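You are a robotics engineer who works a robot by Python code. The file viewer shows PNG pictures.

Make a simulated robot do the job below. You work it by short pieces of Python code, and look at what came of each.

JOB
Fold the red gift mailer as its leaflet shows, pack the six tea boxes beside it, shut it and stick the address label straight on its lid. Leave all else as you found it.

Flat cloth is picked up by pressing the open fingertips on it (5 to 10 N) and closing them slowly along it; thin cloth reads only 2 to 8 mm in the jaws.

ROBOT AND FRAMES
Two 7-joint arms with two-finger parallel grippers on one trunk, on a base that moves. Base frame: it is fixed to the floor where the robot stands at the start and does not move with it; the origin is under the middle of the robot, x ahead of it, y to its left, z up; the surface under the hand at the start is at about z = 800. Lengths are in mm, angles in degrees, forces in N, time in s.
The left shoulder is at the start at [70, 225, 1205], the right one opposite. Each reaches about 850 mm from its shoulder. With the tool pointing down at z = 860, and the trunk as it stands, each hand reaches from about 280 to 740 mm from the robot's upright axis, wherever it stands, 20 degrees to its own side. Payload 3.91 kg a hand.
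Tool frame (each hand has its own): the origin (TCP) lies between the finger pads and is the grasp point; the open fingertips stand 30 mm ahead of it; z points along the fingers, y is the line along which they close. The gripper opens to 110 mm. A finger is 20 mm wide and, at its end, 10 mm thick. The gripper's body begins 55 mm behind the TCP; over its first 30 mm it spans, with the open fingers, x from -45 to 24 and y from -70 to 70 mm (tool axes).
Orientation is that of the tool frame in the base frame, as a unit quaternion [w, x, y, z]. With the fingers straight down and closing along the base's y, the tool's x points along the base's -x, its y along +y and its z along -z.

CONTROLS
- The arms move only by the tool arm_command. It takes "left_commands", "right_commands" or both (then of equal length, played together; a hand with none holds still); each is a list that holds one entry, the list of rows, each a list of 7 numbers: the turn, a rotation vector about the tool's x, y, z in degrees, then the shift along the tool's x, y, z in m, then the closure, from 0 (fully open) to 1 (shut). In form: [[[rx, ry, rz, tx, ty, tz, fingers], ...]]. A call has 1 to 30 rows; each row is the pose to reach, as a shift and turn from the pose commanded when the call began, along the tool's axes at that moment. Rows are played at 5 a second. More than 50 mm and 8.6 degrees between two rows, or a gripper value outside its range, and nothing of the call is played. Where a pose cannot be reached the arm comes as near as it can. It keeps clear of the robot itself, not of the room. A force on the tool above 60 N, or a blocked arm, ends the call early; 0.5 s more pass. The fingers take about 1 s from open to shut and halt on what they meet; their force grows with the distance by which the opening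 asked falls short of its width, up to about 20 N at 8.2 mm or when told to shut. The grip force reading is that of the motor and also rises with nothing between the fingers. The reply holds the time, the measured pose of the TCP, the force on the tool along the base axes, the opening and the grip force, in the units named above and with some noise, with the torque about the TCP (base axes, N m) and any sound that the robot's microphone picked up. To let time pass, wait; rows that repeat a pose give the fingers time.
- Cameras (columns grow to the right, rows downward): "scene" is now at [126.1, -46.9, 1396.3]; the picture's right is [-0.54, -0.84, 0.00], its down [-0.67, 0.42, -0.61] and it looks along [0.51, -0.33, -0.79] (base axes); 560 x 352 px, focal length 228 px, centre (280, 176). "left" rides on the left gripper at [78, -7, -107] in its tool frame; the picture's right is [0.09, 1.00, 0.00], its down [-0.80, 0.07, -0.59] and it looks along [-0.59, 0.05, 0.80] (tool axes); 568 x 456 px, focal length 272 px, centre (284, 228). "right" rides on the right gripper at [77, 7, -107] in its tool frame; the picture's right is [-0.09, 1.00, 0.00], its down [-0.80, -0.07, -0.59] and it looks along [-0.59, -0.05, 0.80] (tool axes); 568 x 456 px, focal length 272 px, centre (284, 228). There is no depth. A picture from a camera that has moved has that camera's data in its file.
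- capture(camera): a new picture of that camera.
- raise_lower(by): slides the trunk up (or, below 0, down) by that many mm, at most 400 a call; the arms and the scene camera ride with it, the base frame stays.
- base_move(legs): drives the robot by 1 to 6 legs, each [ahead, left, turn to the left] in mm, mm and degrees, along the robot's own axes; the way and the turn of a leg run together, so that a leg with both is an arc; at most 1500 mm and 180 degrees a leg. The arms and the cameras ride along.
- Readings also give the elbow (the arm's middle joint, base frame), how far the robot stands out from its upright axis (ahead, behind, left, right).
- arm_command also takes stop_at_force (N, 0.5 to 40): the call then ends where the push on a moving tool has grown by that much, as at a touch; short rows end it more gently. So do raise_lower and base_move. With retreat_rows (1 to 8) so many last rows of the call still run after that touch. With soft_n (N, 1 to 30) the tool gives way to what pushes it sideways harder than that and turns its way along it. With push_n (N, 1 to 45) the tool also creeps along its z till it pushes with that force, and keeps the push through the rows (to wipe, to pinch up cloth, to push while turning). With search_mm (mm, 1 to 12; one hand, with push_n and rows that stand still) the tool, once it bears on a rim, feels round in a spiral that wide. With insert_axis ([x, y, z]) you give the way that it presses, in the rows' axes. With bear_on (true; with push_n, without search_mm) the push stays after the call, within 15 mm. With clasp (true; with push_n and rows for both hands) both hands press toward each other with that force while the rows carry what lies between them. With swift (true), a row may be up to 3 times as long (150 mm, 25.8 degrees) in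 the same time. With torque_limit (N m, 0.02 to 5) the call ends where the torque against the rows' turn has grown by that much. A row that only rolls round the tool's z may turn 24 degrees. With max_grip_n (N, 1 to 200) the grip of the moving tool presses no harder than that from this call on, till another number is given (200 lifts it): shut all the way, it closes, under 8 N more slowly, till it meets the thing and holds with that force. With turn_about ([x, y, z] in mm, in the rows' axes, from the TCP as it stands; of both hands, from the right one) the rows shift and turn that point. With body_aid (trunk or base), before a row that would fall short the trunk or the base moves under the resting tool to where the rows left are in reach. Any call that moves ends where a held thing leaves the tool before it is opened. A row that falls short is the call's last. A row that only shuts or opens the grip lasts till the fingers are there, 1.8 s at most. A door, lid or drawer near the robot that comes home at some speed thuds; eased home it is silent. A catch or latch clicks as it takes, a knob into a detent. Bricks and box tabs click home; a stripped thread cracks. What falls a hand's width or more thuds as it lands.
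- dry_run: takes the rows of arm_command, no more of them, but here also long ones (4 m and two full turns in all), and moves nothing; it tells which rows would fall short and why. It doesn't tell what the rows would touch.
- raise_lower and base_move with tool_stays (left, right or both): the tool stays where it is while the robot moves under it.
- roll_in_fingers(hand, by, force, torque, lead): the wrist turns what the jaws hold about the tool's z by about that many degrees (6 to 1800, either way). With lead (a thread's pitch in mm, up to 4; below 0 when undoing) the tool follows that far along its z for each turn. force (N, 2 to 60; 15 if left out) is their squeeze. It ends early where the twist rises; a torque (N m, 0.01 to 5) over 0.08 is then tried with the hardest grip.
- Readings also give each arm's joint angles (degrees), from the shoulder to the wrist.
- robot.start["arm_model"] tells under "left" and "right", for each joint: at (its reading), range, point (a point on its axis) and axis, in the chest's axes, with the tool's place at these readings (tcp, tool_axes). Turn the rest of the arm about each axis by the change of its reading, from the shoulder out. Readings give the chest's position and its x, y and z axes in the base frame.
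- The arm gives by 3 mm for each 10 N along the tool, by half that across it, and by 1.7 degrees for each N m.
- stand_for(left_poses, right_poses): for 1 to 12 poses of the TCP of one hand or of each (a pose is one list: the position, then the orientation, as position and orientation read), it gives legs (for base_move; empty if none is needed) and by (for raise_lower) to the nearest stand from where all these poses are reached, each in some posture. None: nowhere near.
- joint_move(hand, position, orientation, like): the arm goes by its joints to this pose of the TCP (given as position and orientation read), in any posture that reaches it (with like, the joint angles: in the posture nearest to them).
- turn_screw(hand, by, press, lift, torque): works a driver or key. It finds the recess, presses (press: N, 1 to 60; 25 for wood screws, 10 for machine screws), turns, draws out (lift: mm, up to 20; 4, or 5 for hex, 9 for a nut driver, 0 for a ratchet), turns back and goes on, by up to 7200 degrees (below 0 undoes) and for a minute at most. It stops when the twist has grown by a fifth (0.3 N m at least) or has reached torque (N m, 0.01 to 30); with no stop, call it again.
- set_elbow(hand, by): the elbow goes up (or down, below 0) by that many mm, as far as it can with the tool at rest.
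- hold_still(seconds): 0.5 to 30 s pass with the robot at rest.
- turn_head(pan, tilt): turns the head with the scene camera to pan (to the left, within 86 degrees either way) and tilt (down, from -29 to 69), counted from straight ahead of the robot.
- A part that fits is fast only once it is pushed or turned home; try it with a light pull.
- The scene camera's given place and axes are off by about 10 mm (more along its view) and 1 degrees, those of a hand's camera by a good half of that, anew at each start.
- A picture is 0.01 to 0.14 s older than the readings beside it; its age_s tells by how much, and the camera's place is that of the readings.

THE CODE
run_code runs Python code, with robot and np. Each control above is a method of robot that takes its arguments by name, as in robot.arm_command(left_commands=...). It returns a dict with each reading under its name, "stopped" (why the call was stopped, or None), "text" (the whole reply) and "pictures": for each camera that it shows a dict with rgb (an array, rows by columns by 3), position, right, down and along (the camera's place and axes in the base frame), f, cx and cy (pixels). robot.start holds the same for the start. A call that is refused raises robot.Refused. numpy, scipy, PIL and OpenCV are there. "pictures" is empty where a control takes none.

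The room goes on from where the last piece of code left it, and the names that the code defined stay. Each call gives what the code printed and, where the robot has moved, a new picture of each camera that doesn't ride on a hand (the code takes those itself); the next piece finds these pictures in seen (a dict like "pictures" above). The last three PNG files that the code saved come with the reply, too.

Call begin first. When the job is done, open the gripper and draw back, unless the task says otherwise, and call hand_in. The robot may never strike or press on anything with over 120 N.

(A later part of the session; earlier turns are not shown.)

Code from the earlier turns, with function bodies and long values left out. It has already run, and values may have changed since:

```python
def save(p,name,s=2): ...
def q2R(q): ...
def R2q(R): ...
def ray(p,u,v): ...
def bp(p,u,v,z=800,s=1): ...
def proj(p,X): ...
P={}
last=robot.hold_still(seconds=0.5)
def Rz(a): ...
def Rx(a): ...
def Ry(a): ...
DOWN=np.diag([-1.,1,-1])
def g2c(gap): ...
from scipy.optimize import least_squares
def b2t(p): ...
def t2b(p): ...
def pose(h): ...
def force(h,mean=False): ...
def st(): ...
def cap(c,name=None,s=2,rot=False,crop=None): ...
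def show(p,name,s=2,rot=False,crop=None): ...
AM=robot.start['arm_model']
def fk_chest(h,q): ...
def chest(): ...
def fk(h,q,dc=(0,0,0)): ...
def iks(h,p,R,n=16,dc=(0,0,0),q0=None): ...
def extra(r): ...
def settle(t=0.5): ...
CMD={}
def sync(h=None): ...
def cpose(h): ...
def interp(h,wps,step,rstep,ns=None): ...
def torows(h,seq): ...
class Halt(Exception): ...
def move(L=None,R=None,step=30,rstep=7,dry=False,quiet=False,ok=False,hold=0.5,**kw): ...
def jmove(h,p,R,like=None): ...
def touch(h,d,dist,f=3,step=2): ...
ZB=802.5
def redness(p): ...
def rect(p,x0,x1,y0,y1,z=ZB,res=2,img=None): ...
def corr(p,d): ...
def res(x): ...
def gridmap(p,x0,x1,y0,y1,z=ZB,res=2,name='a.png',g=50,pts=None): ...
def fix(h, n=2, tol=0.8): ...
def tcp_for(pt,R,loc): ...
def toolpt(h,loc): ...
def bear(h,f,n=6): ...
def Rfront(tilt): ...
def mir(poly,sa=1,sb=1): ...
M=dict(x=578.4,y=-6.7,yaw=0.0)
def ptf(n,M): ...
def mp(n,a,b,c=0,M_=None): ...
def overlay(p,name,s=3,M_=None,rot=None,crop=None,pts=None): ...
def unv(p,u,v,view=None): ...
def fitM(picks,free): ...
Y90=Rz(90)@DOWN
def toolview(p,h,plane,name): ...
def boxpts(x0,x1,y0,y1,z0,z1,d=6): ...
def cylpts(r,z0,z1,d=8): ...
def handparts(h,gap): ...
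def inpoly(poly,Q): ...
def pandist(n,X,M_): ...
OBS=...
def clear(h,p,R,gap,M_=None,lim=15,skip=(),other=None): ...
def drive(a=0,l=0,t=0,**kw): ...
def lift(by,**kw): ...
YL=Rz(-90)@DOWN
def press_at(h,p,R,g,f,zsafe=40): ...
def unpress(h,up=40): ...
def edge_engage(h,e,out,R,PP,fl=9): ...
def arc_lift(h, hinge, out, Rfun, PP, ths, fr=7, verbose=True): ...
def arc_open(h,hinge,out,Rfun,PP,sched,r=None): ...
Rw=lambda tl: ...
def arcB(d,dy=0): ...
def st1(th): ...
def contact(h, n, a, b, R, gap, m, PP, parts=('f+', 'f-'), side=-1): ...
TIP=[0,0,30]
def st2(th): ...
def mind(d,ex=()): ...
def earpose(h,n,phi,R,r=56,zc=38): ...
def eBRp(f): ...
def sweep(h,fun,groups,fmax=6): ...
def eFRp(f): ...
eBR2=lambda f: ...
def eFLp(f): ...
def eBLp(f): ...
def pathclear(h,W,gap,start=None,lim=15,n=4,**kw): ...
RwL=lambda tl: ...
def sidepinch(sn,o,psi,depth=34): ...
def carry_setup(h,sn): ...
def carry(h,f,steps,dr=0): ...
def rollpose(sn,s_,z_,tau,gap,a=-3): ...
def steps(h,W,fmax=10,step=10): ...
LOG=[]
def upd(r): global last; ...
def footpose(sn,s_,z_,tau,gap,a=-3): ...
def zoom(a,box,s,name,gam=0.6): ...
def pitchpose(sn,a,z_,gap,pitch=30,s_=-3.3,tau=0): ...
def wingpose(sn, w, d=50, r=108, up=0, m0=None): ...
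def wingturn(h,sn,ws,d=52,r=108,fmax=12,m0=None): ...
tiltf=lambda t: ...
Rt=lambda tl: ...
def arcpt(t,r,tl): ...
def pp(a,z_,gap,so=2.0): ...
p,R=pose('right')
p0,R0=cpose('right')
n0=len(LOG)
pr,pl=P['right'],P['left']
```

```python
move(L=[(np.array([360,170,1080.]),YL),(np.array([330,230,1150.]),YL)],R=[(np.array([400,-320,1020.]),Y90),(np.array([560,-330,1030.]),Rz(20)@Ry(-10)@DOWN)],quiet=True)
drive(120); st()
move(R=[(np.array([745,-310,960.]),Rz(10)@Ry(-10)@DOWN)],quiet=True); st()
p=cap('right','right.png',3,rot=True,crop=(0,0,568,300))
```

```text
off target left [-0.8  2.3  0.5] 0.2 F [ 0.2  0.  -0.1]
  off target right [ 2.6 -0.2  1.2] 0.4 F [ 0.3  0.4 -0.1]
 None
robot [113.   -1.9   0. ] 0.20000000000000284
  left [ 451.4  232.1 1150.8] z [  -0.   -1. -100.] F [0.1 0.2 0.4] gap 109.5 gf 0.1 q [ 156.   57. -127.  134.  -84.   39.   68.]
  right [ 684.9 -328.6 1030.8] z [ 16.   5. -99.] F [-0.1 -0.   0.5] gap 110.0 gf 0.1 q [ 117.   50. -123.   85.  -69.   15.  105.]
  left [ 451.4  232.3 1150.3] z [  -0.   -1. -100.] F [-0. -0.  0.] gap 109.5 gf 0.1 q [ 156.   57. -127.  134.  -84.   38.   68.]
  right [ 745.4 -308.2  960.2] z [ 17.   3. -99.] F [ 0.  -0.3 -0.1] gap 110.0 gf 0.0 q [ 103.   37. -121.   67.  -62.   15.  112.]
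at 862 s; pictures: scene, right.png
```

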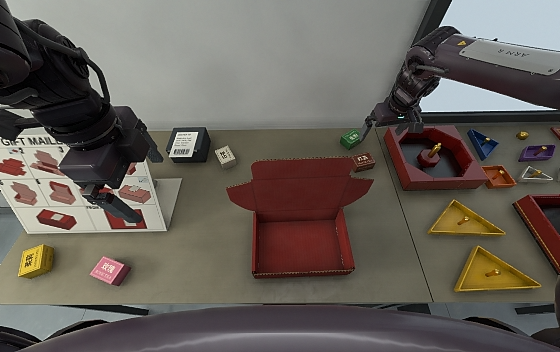

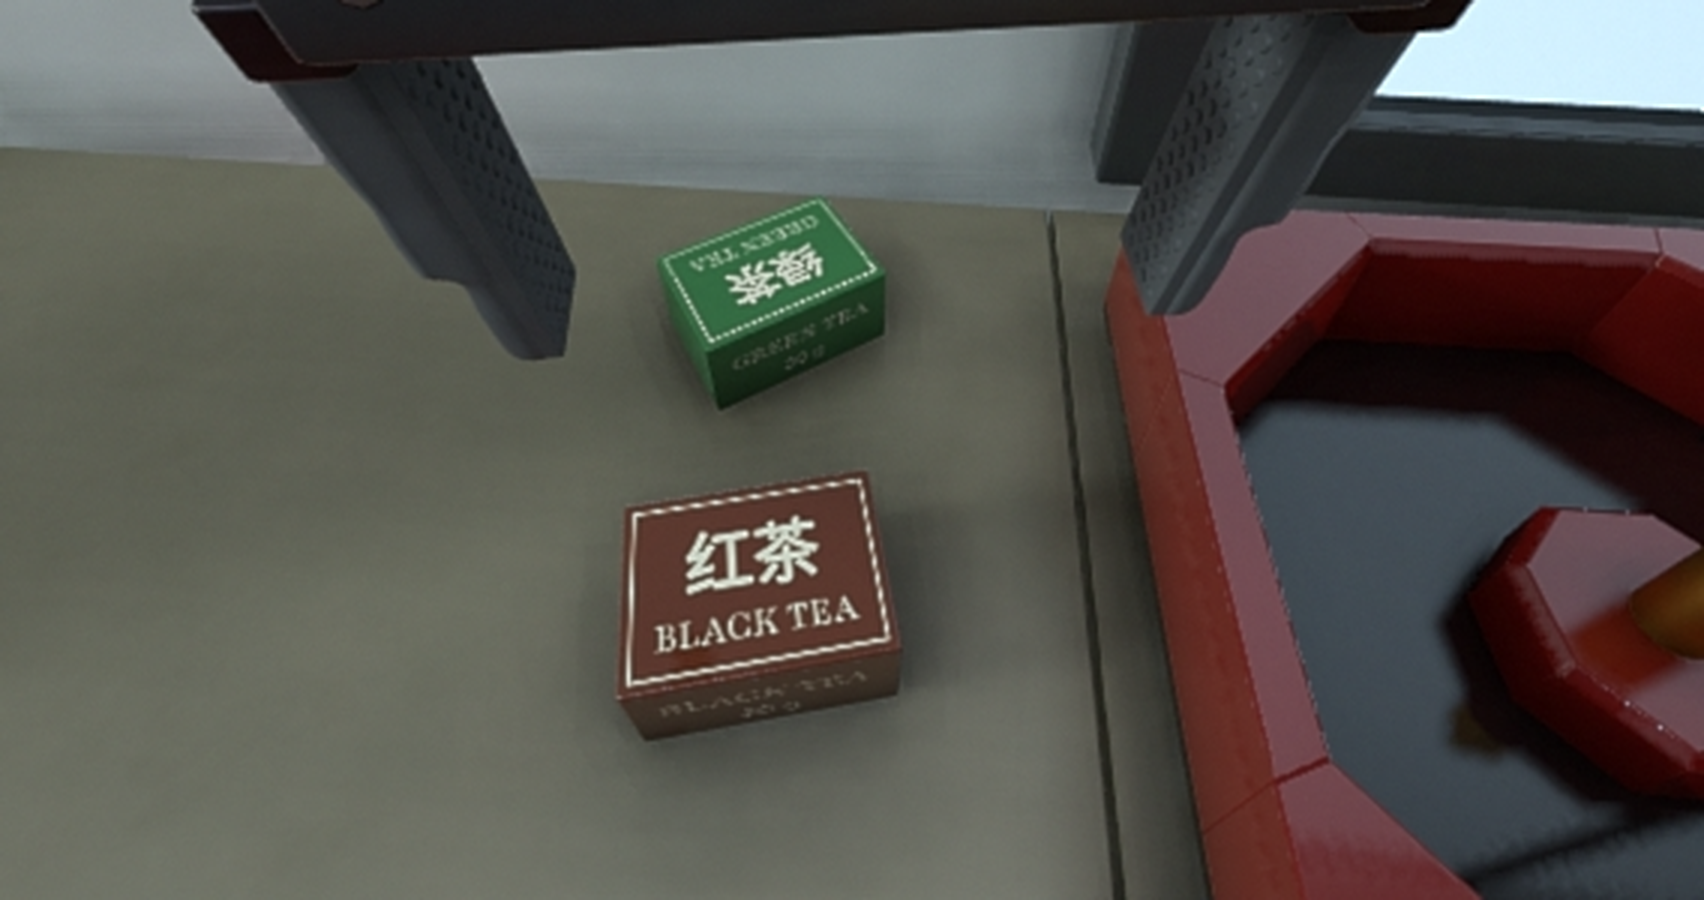

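```python
TEA={}
def fittea(name,p,top,bot=(),dims=None,view=None):
    # top: 4 corners in order round, the first edge being a long one; bot: [(index,u,v)]
    def corners(x):
        cx,cy,yw=x[:3]; L_,W_,H_=dims or x[3:6]
        return np.array([[cx,cy,800+H_]+Rz(yw)@np.array([sx*L_/2,sy*W_/2*sg,0]) for sx,sy in((-1,1),(1,1),(1,-1),(-1,-1))]),H_
    g=np.array([bp(p,*unv(p,u,v,view),z=838) for u,v in top]); c=g.mean(0); d=g[1]-g[0]+g[2]-g[3]; yw=np.degrees(np.arctan2(d[1],d[0]))
    sg=np.sign(np.cross(d,g[0]-g[3])[2])
    def f(x):
        C,H_=corners(x); res=[proj(p,C[i])[0]-unv(p,*top[i],view) for i in range(4)]
        res+=[proj(p,C[i]-[0,0,H_])[0]-unv(p,u,v,view) for i,u,v in bot]
        return np.concatenate(res)
    s=least_squares(f,[c[0],c[1],yw]+([] if dims else [67,48,38])); TEA[name]=s.x[:3].copy()
    print(name,np.round(s.x,1),'res',np.round(s.fun,1)); return s.x
fittea('brown',p,[(624,508),(867,471),(901,647),(615,696)],[(3,645,740),(2,898,694)])
fittea('green',p,[(655,260),(822,198),(885,271),(706,350)],[(3,719,409),(2,885,333)])
print([bp(p,*unv(p,u,v),z=800) for u,v in((1105,310),(1207,880))],[bp(p,*unv(p,u,v),z=850) for u,v in((1125,245),(1178,372),(1273,780))])
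```

```text
brown [ 734.3 -278.1  -75.4   69.4   48.    36.9] res [-0.   0.  -0.3 -0.  -0.1  0.2 -0.3 -0.1  0.3 -0.1  0.4 -0.1]
green [ 845.5 -263.2  -54.6   69.8   47.4   35. ] res [-0.4 -0.2 -0.2  0.7 -0.  -0.2  0.  -0.1  0.1 -0.2  0.5  0.2]
[array([ 865.6, -393. ,  800. ]), array([ 686.5, -394.7,  800. ])] [array([ 852.6, -388.1,  850. ]), array([ 799.8, -396.2,  850. ]), array([ 696.5, -396.1,  850. ])]
at 862 s; pictures: none, as the robot has not moved
```

```python
GP=np.array([0,0,18.])
def teapose(c,yaw,pitch,z0=800.):
    R=Rz(yaw)@Ry(-pitch)@DOWN
    return tcp_for(np.array([c[0],c[1],z0+24]),R,GP),R
def pick(h,name,yaw,pitch,up=150,gap=76):
    key=h[0].upper(); p,R=teapose(TEA[name],yaw,pitch)
    move(**{key:[(p+[0,0,60],R,g2c(gap))]},quiet=True); fix(h,2,1.0)
    r=move(**{key:[(p,R)]},step=10,stop_at_force=4,quiet=True)
    if r['stopped']: raise Halt('touched')
    fix(h,1,1.5)
    move(**{key:[(p,R,1.0)]*3},max_grip_n=8,quiet=True,hold=0); settle()
    g=last[h+'_finger_gap']; print('gap',g,last[h+'_grip_force'],force(h,True),'err',pose(h)[0]-p)
    if not 42<g<51: raise Halt('grip')
    pm,Rm=pose(h); c=np.array([*TEA[name][:2],800.]); HELD[h]=(Rm.T@(c-pm),pitch)
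    move(**{key:[(p+[0,0,15],R),(p+[0,0,up],R)]},step=20,quiet=True); print('lifted',last[h+'_finger_gap'],force(h,True))
HELD={}
p,R=teapose(TEA['brown'],104.6,12)
print(clear('right',p,R,76,skip=()))
pl_,Rl_=teapose(mp('base',40.5,-64),M['yaw'],12,802.8)
print(clear('right',pl_,Rl_,53))
move(R=[(p+[0,0,100],R),(p,R),(p+[0,0,150],R),(np.array([430,-330,1000.]),Rz(50)@DOWN),(pl_+[-40,0,120],Rl_),(pl_,Rl_),(pl_+[-73,0,0],Rl_)],dry=True)
print(AM['right']['range'],AM['left']['range'])
```

```text
{'f+:table': 10.2, 'f+:brown': 1.1, 'f-:table': 10.2, 'f-:brown': 3.9}
{'f+:base': 10.5, 'f+:table': 13.0, 'f-:base': 10.5, 'f-:eBR': 13.2, 'f-:sR': 13.0, 'f-:iR': 11.2, 'f-:table': 13.0, 'body:lid': 10.5, 'body:sR': 14.3}
dry: right hand would fall short: row 25, 26, 27, 30 (row 25: joint 5, 7 at its end (1 is at the shoulder); short by 35.0 mm and 7.0 degrees; another posture of the arm reaches the last pose; with body_aid the robot looks for a place from which the rows are in reach)
[[-66.0, 170.0], [-23.0, 147.0], [-147.0, 147.0], [2.0, 144.0], [-84.0, 84.0], [-115.0, 115.0], [-172.0, 172.0]] [[-66.0, 170.0], [-23.0, 147.0], [-147.0, 147.0], [2.0, 144.0], [-84.0, 84.0], [-115.0, 115.0], [-172.0, 172.0]]
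at 862 s; pictures: scene
```

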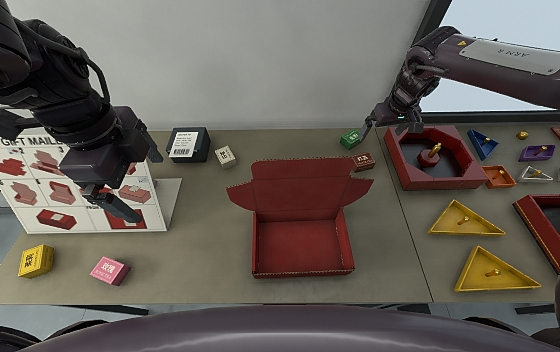

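```python
move(R=[(p+[0,-10,110],R,g2c(76))],quiet=True)
pick('right','brown',104.6,12)
cap('right','right.png',2,rot=True,crop=(0,0,568,300))
```

```text
off target right [ 3.   0.9 -0. ] 0.3 F [-0.3  0.3 -0.2]
  off target right [ 1.4  1.8 -1.3] 0.1 F [-0.1  0.  -0.1]
  off target right [-1.2 -0.2 -1.6] 0.1 F [0.1 0.2 0. ]
  off target right [ 0.8 -0.8  1.9] 0.1 F [ 0.1  0.1 -0.4]
gap 49.5 7.5 [-0.4 -0.2  0.5] err [1.6 1.6 0.2]
  off target right [-1.3 -0.8  3.2] 0.3 F [-0.3 -0.  -0.2]
lifted 49.5 [-0.3 -0.  -0.2]
at 881 s; pictures: scene, right.png
```

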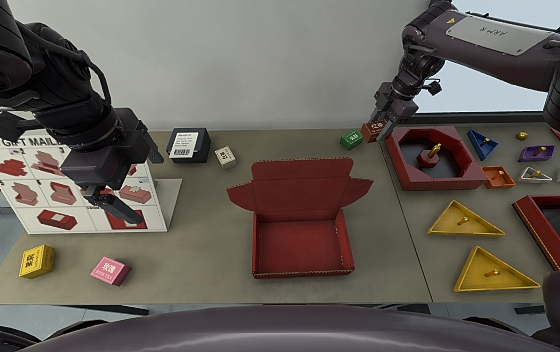

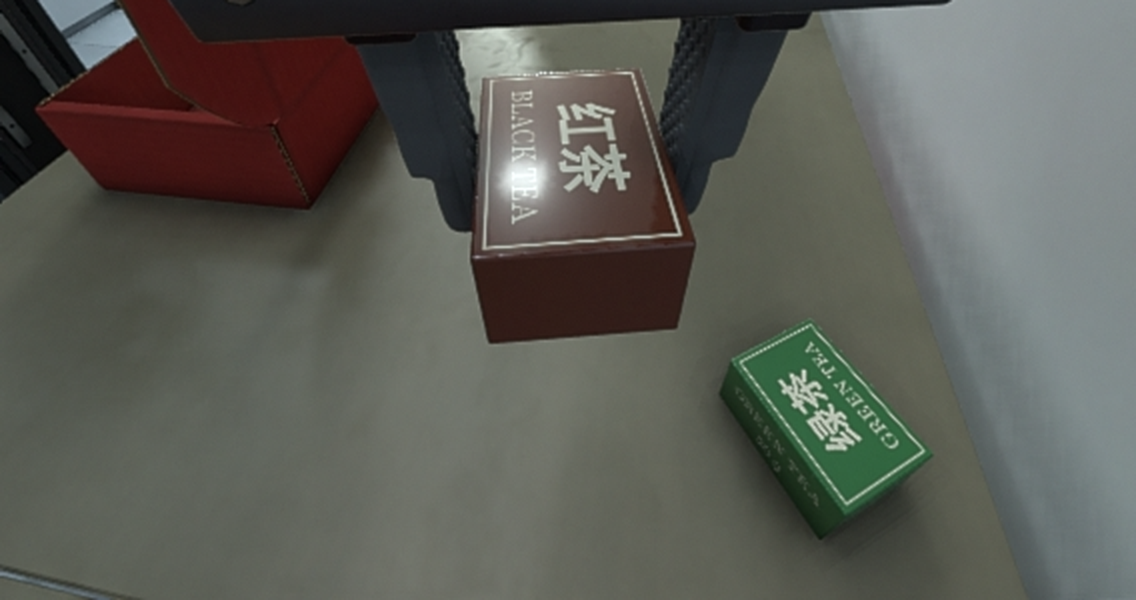

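```python
V2=(2,True,(0,0,568,300))
def fitheld(h,p,top,bot,view=V2,dims=None):
    # top corners in the picture: far-left, far-right, near-right, near-left; bot: near-right, near-left
    pm,Rm=p['tool']; pitch=HELD[h][1]; R0=(Ry(-pitch)@DOWN).T
    def f(x):
        L_,W_,H_=dims or (x[4],49.6,x[5]); Rb=R0@Ry(x[3])
        C=np.array([[sx*L_/2,sy*W_/2,z] for sx,sy,z in((1,1,H_),(1,-1,H_),(-1,-1,H_),(-1,1,H_),(-1,-1,0),(-1,1,0))])
        X=pm+(x[:3]+C@Rb.T)@Rm.T
        return np.concatenate([proj(p,X[i])[0]-unv(p,u,v,view) for i,(u,v) in enumerate(list(top)+list(bot))])
    s=least_squares(f,list(HELD[h][0])+[0]+([] if dims else [70,36])); print('held',np.round(s.x,1),'was',HELD[h][0],'res',np.round(s.fun,1)); return s.x
p=P['right']
x=fitheld('right',p,[(481,78),(640,68),(694,243),(472,256)],[(676,328),(488,342)])
fittea('green',p,[(810,320),(934,455),(846,511),(728,360)],[(3,720,393),(2,820,539)],view=V2)
```

```text
held [ 5.   0.5 44.8 -0.4 68.5 36.7] was [ 6.   2.  41.4] res [-0.4  0.3  0.3 -0.4 -0.5  0.8  0.6 -0.8  0.5  0.4 -0.4 -0.2]
green [ 843.6 -263.3  -54.5   69.2   48.9   34.7] res [ 0.1  0.7  0.7  0.6  0.1 -1.6 -1.7  0.1  0.6  0.2  0.3  0.3]
at 881 s; pictures: none, as the robot has not moved
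```

```python
HELD['right']=(np.array([5.5,0.5,42.]),12)
def slotpose(h,a,b,dz=0):
    o,pitch=HELD[h]; R=Rz(M['yaw'])@Ry(-pitch)@DOWN
    return tcp_for(mp('base',a,b)+[0,0,0.1+dz],R,o),R
move(R=[(np.array([640,-330,1000.]),Rz(70)@Ry(-12)@DOWN)],quiet=True)
drive(-160)
p,R=slotpose('right',30,-64,95)
W=[(np.array([410,-300,990.]),Rz(20)@Ry(-12)@DOWN),(p+[-30,-60,10],R),(p,R)]
print(pathclear('right',W,50),clear('right',*slotpose('right',40,-64,0),54))
move(R=W+[slotpose('right',40,-64,0),slotpose('right',-33,-64,0)],dry=True)
```

```text
None
robot [-49.7  -3.1   0. ] -0.1999999999999993
{} {'f+:base': 10.9, 'f+:table': 13.4, 'f-:base': 10.9, 'f-:eBR': 12.2, 'f-:sR': 12.2, 'f-:iR': 10.2, 'f-:table': 13.4, 'body:lid': 10.6, 'body:sR': 14.7}
dry: every row is in reach
at 885 s; pictures: scene
```

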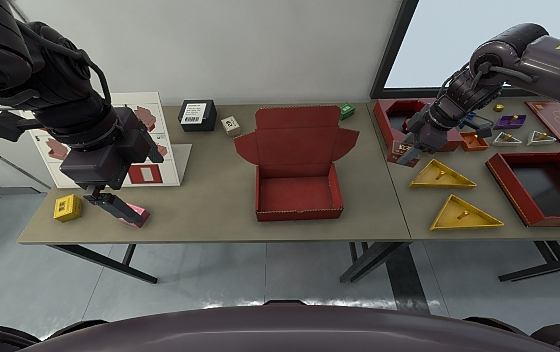

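```python
move(R=W,quiet=True); move(R=[slotpose('right',32,-64,45)],step=12,quiet=True,stop_at_force=3); fix('right'); st()
overlay(cap('right',False),'right.png')
```

```text
off target right [-2.4  2.8  1.9] 0.3 F [ 0.3 -0.4 -0.6]
  left [ 289.9  233.  1150.4] z [  -0.   -1. -100.] F [ 0.1 -0.  -0.3] gap 109.5 gf 0.1 q [ 157.   57. -127.  134.  -84.   39.   68.]
  right [ 475.6 -108.5  889.2] z [ 21.   0. -98.] F [-0.1  0.1 -0.4] gap 49.5 gf 6.8 q [  92.   28. -111.   93.  -64.  -11.  153.]
at 895 s; pictures: scene, right.png
```

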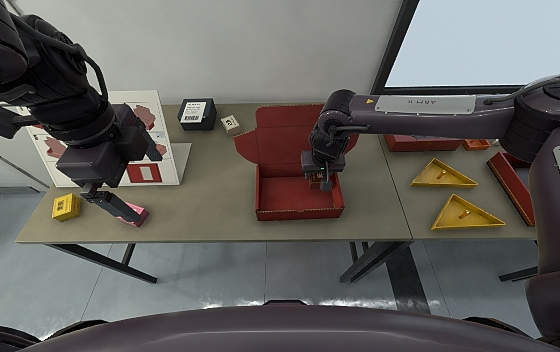

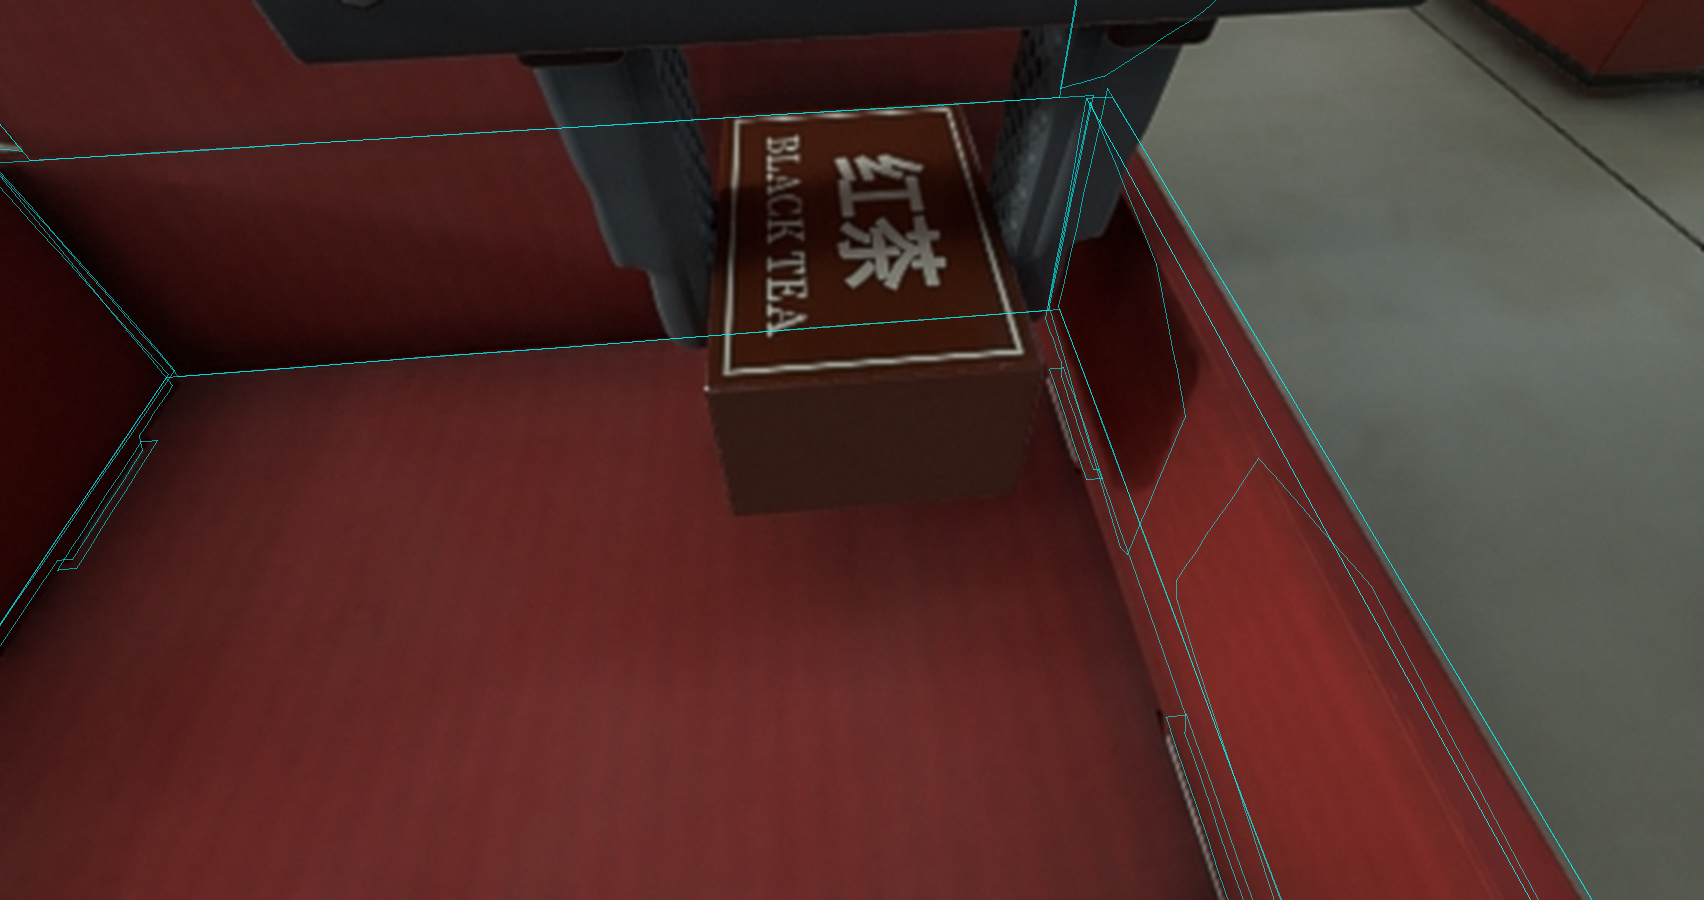

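```python
def place(h,a,b,a0=None,gap=55,up=110):
    key=h[0].upper(); a0=a-4 if a0 is None else a0
    r=move(**{key:[slotpose(h,a0,b,22),slotpose(h,a0,b,4)]},step=8,stop_at_force=3,quiet=True)
    if r['stopped']: raise Halt('touched early')
    fix(h,1,1.0)
    move(**{key:[slotpose(h,a,b,3)]},step=2,stop_at_force=1.5,quiet=True); fix(h,1,1.0)
    touch(h,[0,0,-1],8,f=1.5,step=1.5)
    p,R=pose(h); c=p+R@HELD[h][0]; print('box at',Rz(-M['yaw'])@(c-mp('base',0,0)))
    p,R=cpose(h); move(**{key:[(p,R,g2c(gap))]*3},quiet=True,hold=0); settle(); print('open',last[h+'_finger_gap'],force(h,True))
    move(**{key:[(p+[0,0,30],R)]},step=8,quiet=True,hold=0)
    move(**{key:[(p+[-15 if a>0 else 0,0,up],R)]},quiet=True)
place('right',41.5,-65)
overlay(cap('right',False),'right.png')
```

```text
STOP: stopped in row 4 (right hand): the force on the tool changed by as much as was asked; the commanded pose now lies on the row's line, as far along as the tool got
touch [ 486.6 -109.1  845.1] [-0.  -0.  -0.2]
box at [ 42.7 -65.1   0.4]
open 55.5 [-0.2 -0.3 -0.1]
  off target right [-1.1 -0.9  2. ] 0.2 F [ 0.   0.3 -0.1]
at 907 s; pictures: scene, right.png
```

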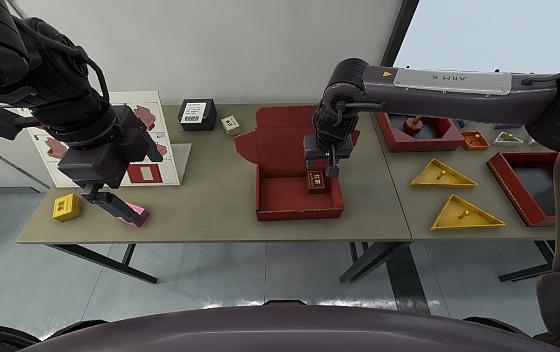

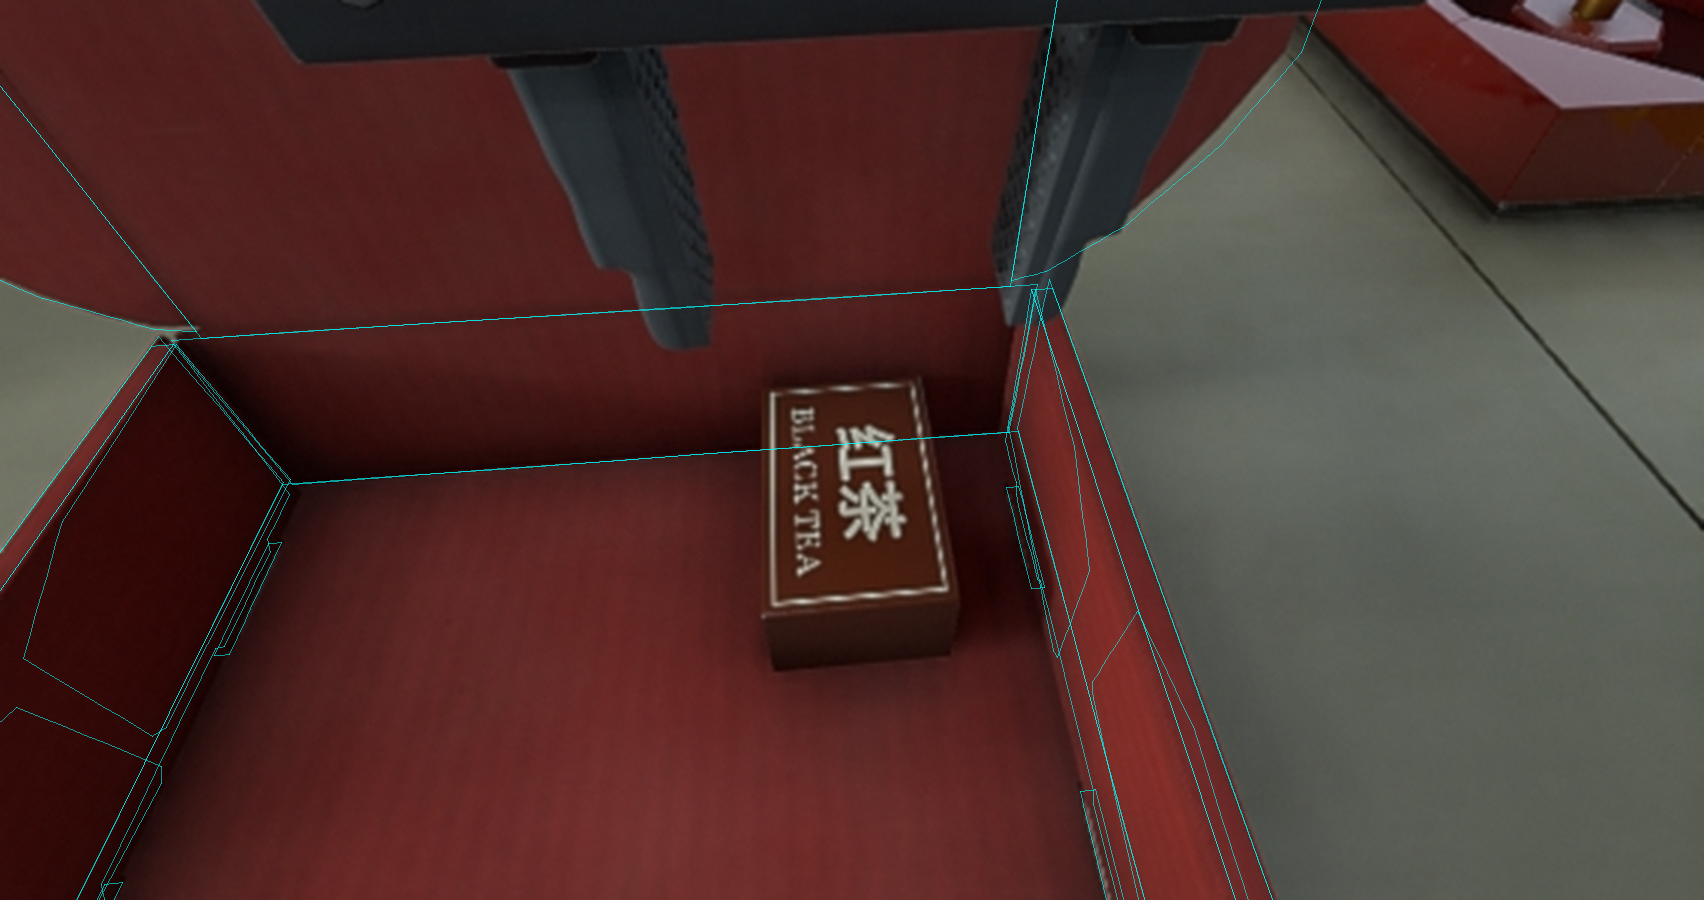

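```python
move(R=[(np.array([420,-200,1000.]),Rz(30)@Ry(-6)@DOWN,g2c(76)),(np.array([400,-330,1020.]),Y90)],quiet=True)
drive(260); st()
for yw in (125.5,-54.5):
    p,R=teapose(TEA['green'],yw,0); print(yw,clear('right',p,R,76,lim=40))
    move(R=[(p+[-30,-10,150],R),(p,R)],dry=True)
move(L=[(np.array([640,210,1100.]),Rz(-30)@DOWN),(np.array([760,205,990.]),Rz(-10)@Ry(-5)@DOWN)],dry=True)
print(pathclear('left',[(np.array([640,210,1100.]),Rz(-30)@DOWN),(np.array([760,205,990.]),Rz(-10)@Ry(-5)@DOWN)],110,lim=30))
```

```text
off target right [-1.8  0.7 -1.6] 0.2 F [ 0.2  0.2 -0.3]
 None
robot [215.8   2.3   0. ] 0.3000000000000007
  left [ 551.7  234.1 1150.7] z [  -0.   -1. -100.] F [-0.1  0.1  0.2] gap 109.5 gf 0.0 q [ 157.   56. -127.  133.  -84.   39.   68.]
  right [ 662.2 -327.  1017.6] z [   0.    0. -100.] F [-0.3 -0.2 -0.1] gap 75.8 gf 0.0 q [ 122.   63. -122.  108.  -82.   12.   42.]
125.5 {'f+:table': 12.0, 'f+:brown': 32.3, 'f+:green': 0.0, 'f-:table': 12.0, 'f-:green': 0.0}
dry: every row is in reach
-54.5 {'f+:table': 12.0, 'f+:green': 0.0, 'f-:table': 12.0, 'f-:brown': 32.3, 'f-:green': 0.0}
dry: every row is in reach
dry: every row is in reach
{}
at 915 s; pictures: scene
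```

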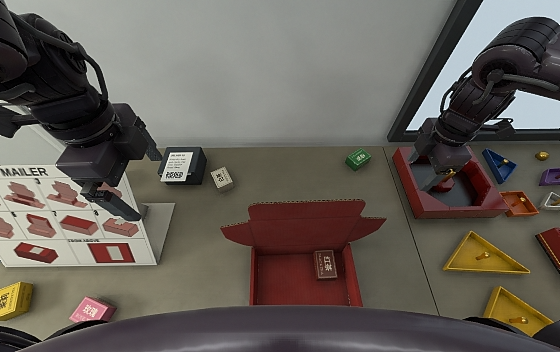

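```python
OBS.pop('brown')
p,R=teapose(TEA['green'],-54.5,8)
WR=[(np.array([740,-310,1000.]),Rz(20)@DOWN),(p+[-10,0,110],R)]
WL=[(np.array([640,210,1100.]),Rz(-30)@DOWN),(np.array([760,205,990.]),Rz(-10)@Ry(-5)@DOWN)]
print(pathclear('right',WR,76,lim=30)); move(R=WR+[(p,R)],dry=True)
move(L=WL,R=WR,quiet=True); st()
cap('left','left.png',3,rot=True,crop=(0,0,568,300))
pr=cap('right','right.png',3,rot=True,crop=(0,0,568,300))
```

```text
{}
dry: every row is in reach
  off target left [-1.7  1.  -0.5] 0.4 F [ 0.2 -0.2  0.2]
  off target right [-0.1 -1.6  1.4] 1.2 F [-0.1  0.3 -0.1]
  left [758.3 206.  989.5] z [   8.   -1. -100.] F [ 0.2 -0.2  0.2] gap 109.5 gf 0.1 q [ 115.   35. -125.   93.  -65.   15.  136.]
  right [ 832.1 -262.9  953.2] z [  8. -11. -99.] F [-0.1  0.3 -0.1] gap 75.8 gf 0.0 q [ 91.  31. -97.  61. -83.  -4. 174.]
at 920 s; pictures: scene, left.png, right.png
```

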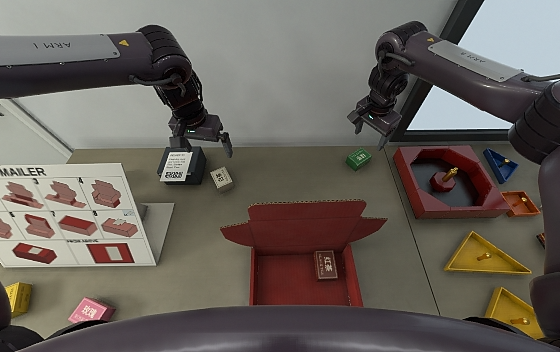

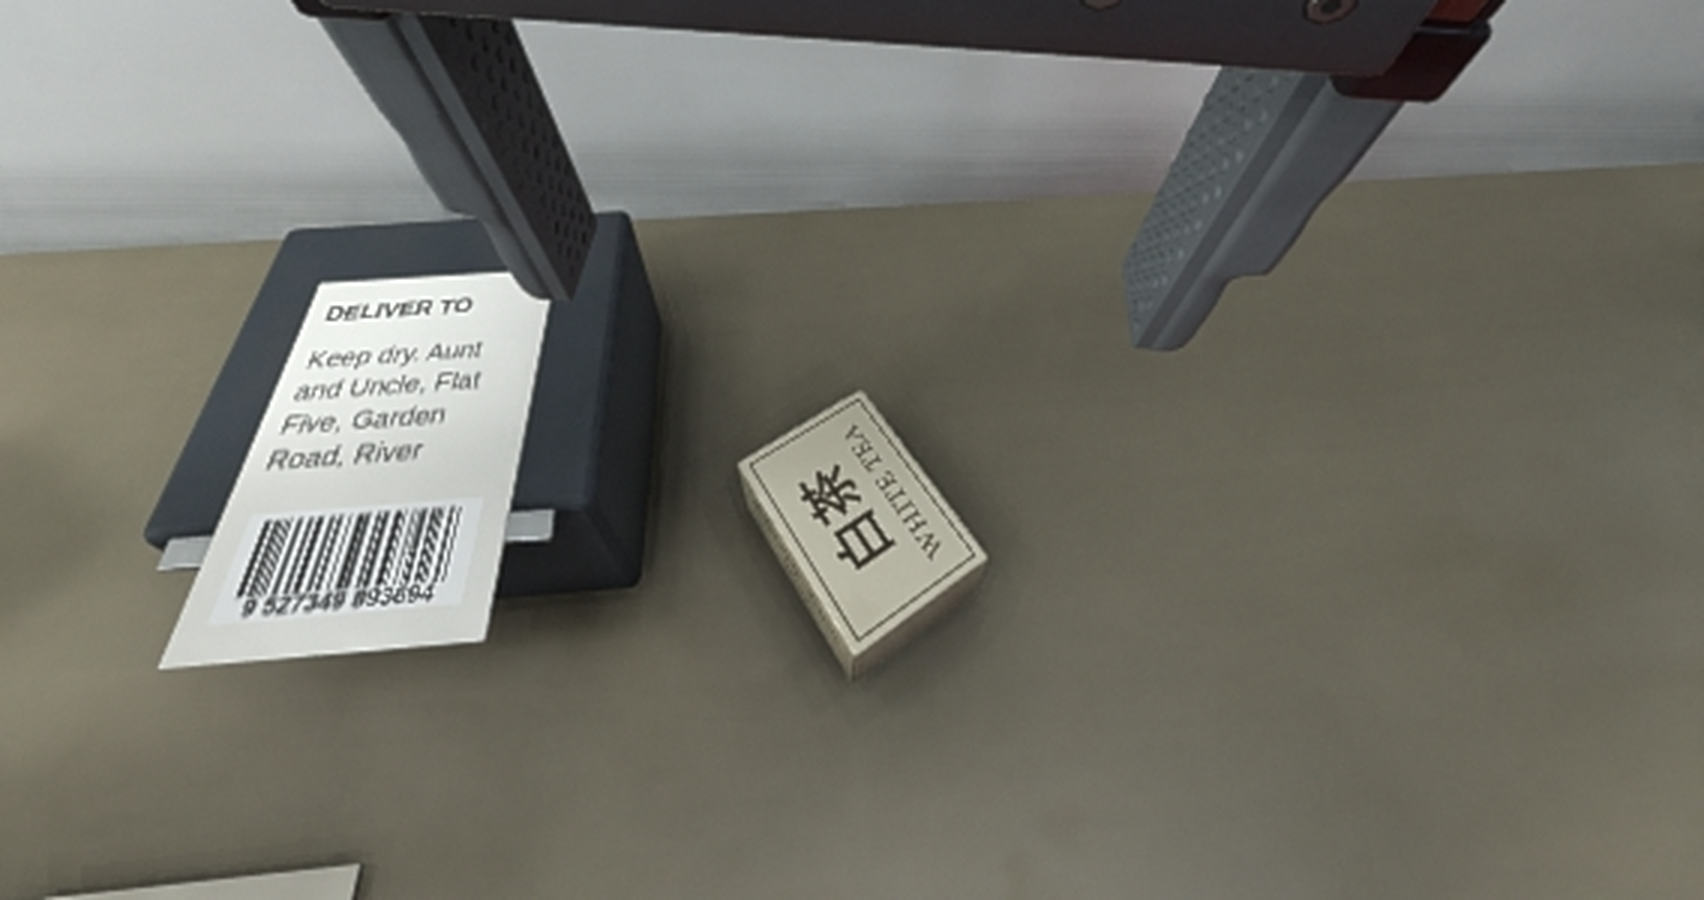

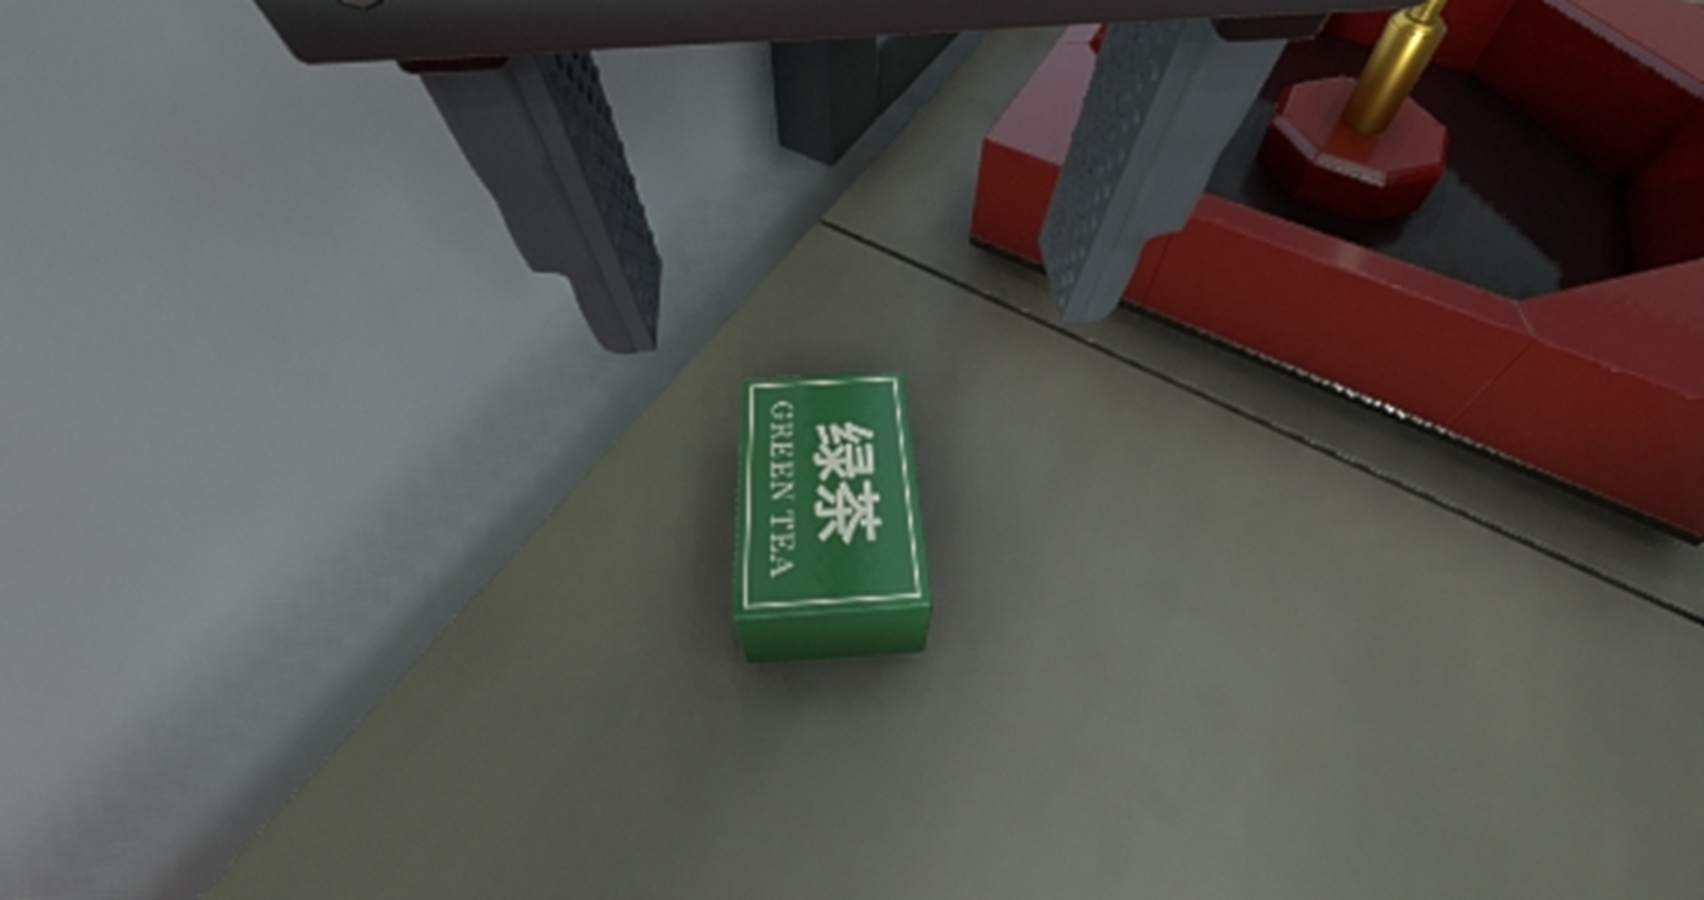

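```python
PLAB=[P['left']]
DIM=(69.3,48.8,36.3)
fittea('white',P['left'],[(862,389),(990,557),(853,655),(737,465)],[(2,851,683)])
fittea('white',P['left'],[(862,389),(990,557),(853,655),(737,465)],[(2,851,683)],dims=DIM)
fittea('green',pr,[(903,371),(932,604),(733,615),(742,380)],[(1,925,650),(2,746,662)],dims=DIM)
for yw in (TEA['white'][2]+180,TEA['white'][2]):
    p,R=teapose(TEA['white'],yw,12); print(yw,clear('left',p,R,76,lim=30))
    move(L=([(np.array([760,205,1000.]),YL)] if abs(((yw+180)%360)-180)>90 else [])+[(p+[0,0,110],R),(p,R)],dry=True)
```

```text
white [ 764.7  202.2 -150.8   69.6   50.9   34.8] res [-0.3 -0.   0.5  0.3  0.1 -0.5 -0.1  0.2 -0.3 -0. ]
white [ 764.   202.5 -151. ] res [ 0.5 -0.5  1.4 -0.5 -0.4 -0.  -0.7  0.8 -0.8  0. ]
green [ 845.7 -265.4  125.4] res [ 0.3  0.6  0.4 -0.1 -0.5 -0.7 -0.5  0.7  0.9 -0.2 -0.7 -0.1]
29.03130250252309 {'f+:table': 10.2, 'f+:white': 0.0, 'f+:disp': 22.8, 'f-:table': 10.2, 'f-:white': 0.0}
dry: every row is in reach
-150.9686974974769 {'f+:table': 10.2, 'f+:white': 0.0, 'f-:table': 10.2, 'f-:white': 0.0, 'f-:disp': 16.2, 'body:disp': 20.6}
dry: every row is in reach
at 920 s; pictures: scene
```

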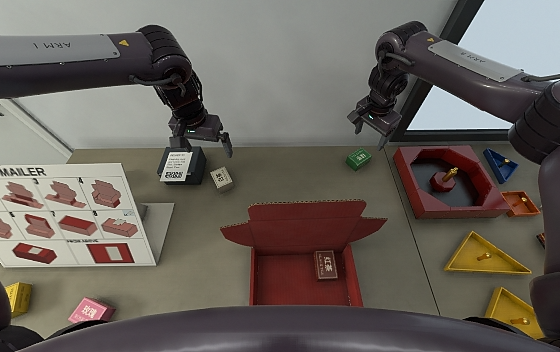

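```python
pick('right','green',-54.6,8)
p,R=teapose(TEA['white'],29,12); move(L=[(p+[0,0,110],R,g2c(76))],quiet=True)
pick('left','white',29,12); st()
cap('left','left.png',2,rot=True,crop=(0,0,568,300)); cap('right','right.png',2,rot=True,crop=(0,0,568,300))
```

```text
off target right [ 2.1  0.6 -1.1] 1.3 F [0.2 0.3 0.2]
  off target right [-2.2 -0.7  3. ] 0.3 F [ 0.1 -0.2  0.2]
  off target right [ 1.1  1.  -2. ] 0.4 F [0.  0.  0.4]
  off target right [-0.2  0.1 -3.3] 0.4 F [0.1 0.1 0.3]
gap 49.3 7.0 [-0.1 -0.2  0.2] err [-1.3  1.3  0.4]
  STOP: stopped in row 8 (right hand): the held thing left the tool; the commanded pose is now the measured one
Traceback (most recent call last):
  File "code126", line 1, in <module>
    pick('right','green',-54.6,8)
    ~~~~^^^^^^^^^^^^^^^^^^^^^^^^^
  File "code117", line 15, in pick
    move(**{key:[(p+[0,0,15],R),(p+[0,0,up],R)]},step=20,quiet=True); print('lifted',last[h+'_finger_gap'],force(h,True))
    ~~~~^^^^^^^^^^^^^^^^^^^^^^^^^^^^^^^^^^^^^^^^^^^^^^^^^^^^^^^^^^^^
  File "code16", line 51, in move
    if bad and not ok and 'stop_at_force' not in kw: raise Halt(r['stopped'] or e)
                                                     ^^^^^^^^^^^^^^^^^^^^^^^^^^^^^
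Halt: stopped in row 8 (right hand): the held thing left the tool; the commanded pose is now the measured one
at 938 s; pictures: scene
```

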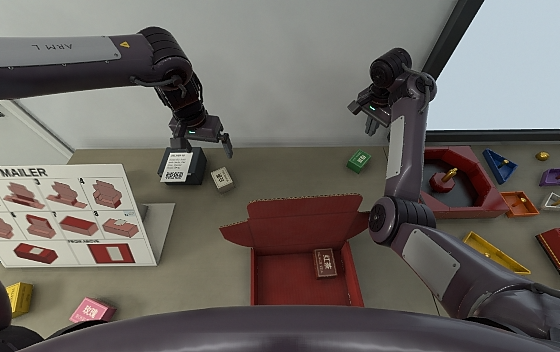

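```python
st(); print('elbow',b2t(last['right_elbow']), LOG[-3:]); print(last['text'])
cap('scene','scene.png',3,crop=(180,60,560,352)); cap('right','right.png',2,rot=True)
overlay(P['scene'],'ov.png',s=3,crop=(180,60,560,352))
```

```text
left [758.  206.4 989.8] z [   9.   -1. -100.] F [-0.4  0.3 -0.3] gap 109.5 gf 0.1 q [ 115.   35. -125.   93.  -65.   15.  136.]
  right [ 843.9 -263.   974.4] z [  9. -12. -99.] F [0.  0.1 0.4] gap 13.7 gf 0.1 q [  44.   -2.   16.   70.  -50. -115.   91.]
elbow [ 507.1 -214.8 1045.8] ['heard: click, click', 'heard: click, click']
clock: 937.2
left_position: [724.1, -231.7, 989.8]
left_orientation: [0.043, 0.279, 0.959, -0.01]
left_ft_force: [1.3, 0.4, 1.1]
left_mean force: [-0.22, 0.44, -0.28]
left_wrist_torque: [-0.01, 0.02, -0.01]
left_finger_gap: 109.5
left_grip_force: 0.1
left_joint angles: [114.8, 34.8, -125.3, 92.7, -65.0, 15.2, 136.1]
left_elbow: [570.9, 24.6, 1346.3]
right_position: [623.0, -698.1, 974.4]
right_orientation: [0.058, 0.623, 0.778, -0.044]
right_ft_force: [0.3, 0.2, -0.3]
right_mean force: [0.05, 0.06, 0.44]
right_wrist_torque: [-0.01, 0.0, 0.01]
right_finger_gap: 13.7
right_grip_force: 0.1
right_joint angles: [44.0, -2.5, 16.3, 70.4, -50.2, -114.6, 90.6]
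right_elbow: [330.6, -524.2, 1045.8]
trunk travel left (down, up): [-743.0, 197.0]
robot x, y, heading: [145.1, -211.8, -22.3]
stands out: [684.0, 265.0, 464.0, 341.0]
chest position: [146.6, -217.0, 1248.1]
chest axes: [[0.9253, -0.3792, -0.0049], [0.3792, 0.9253, -0.0003], [0.0046, -0.0016, 1.0]]
head pan, tilt: [0.0, 54.9]
at 938 s; pictures: scene.png, right.png, ov.png
```

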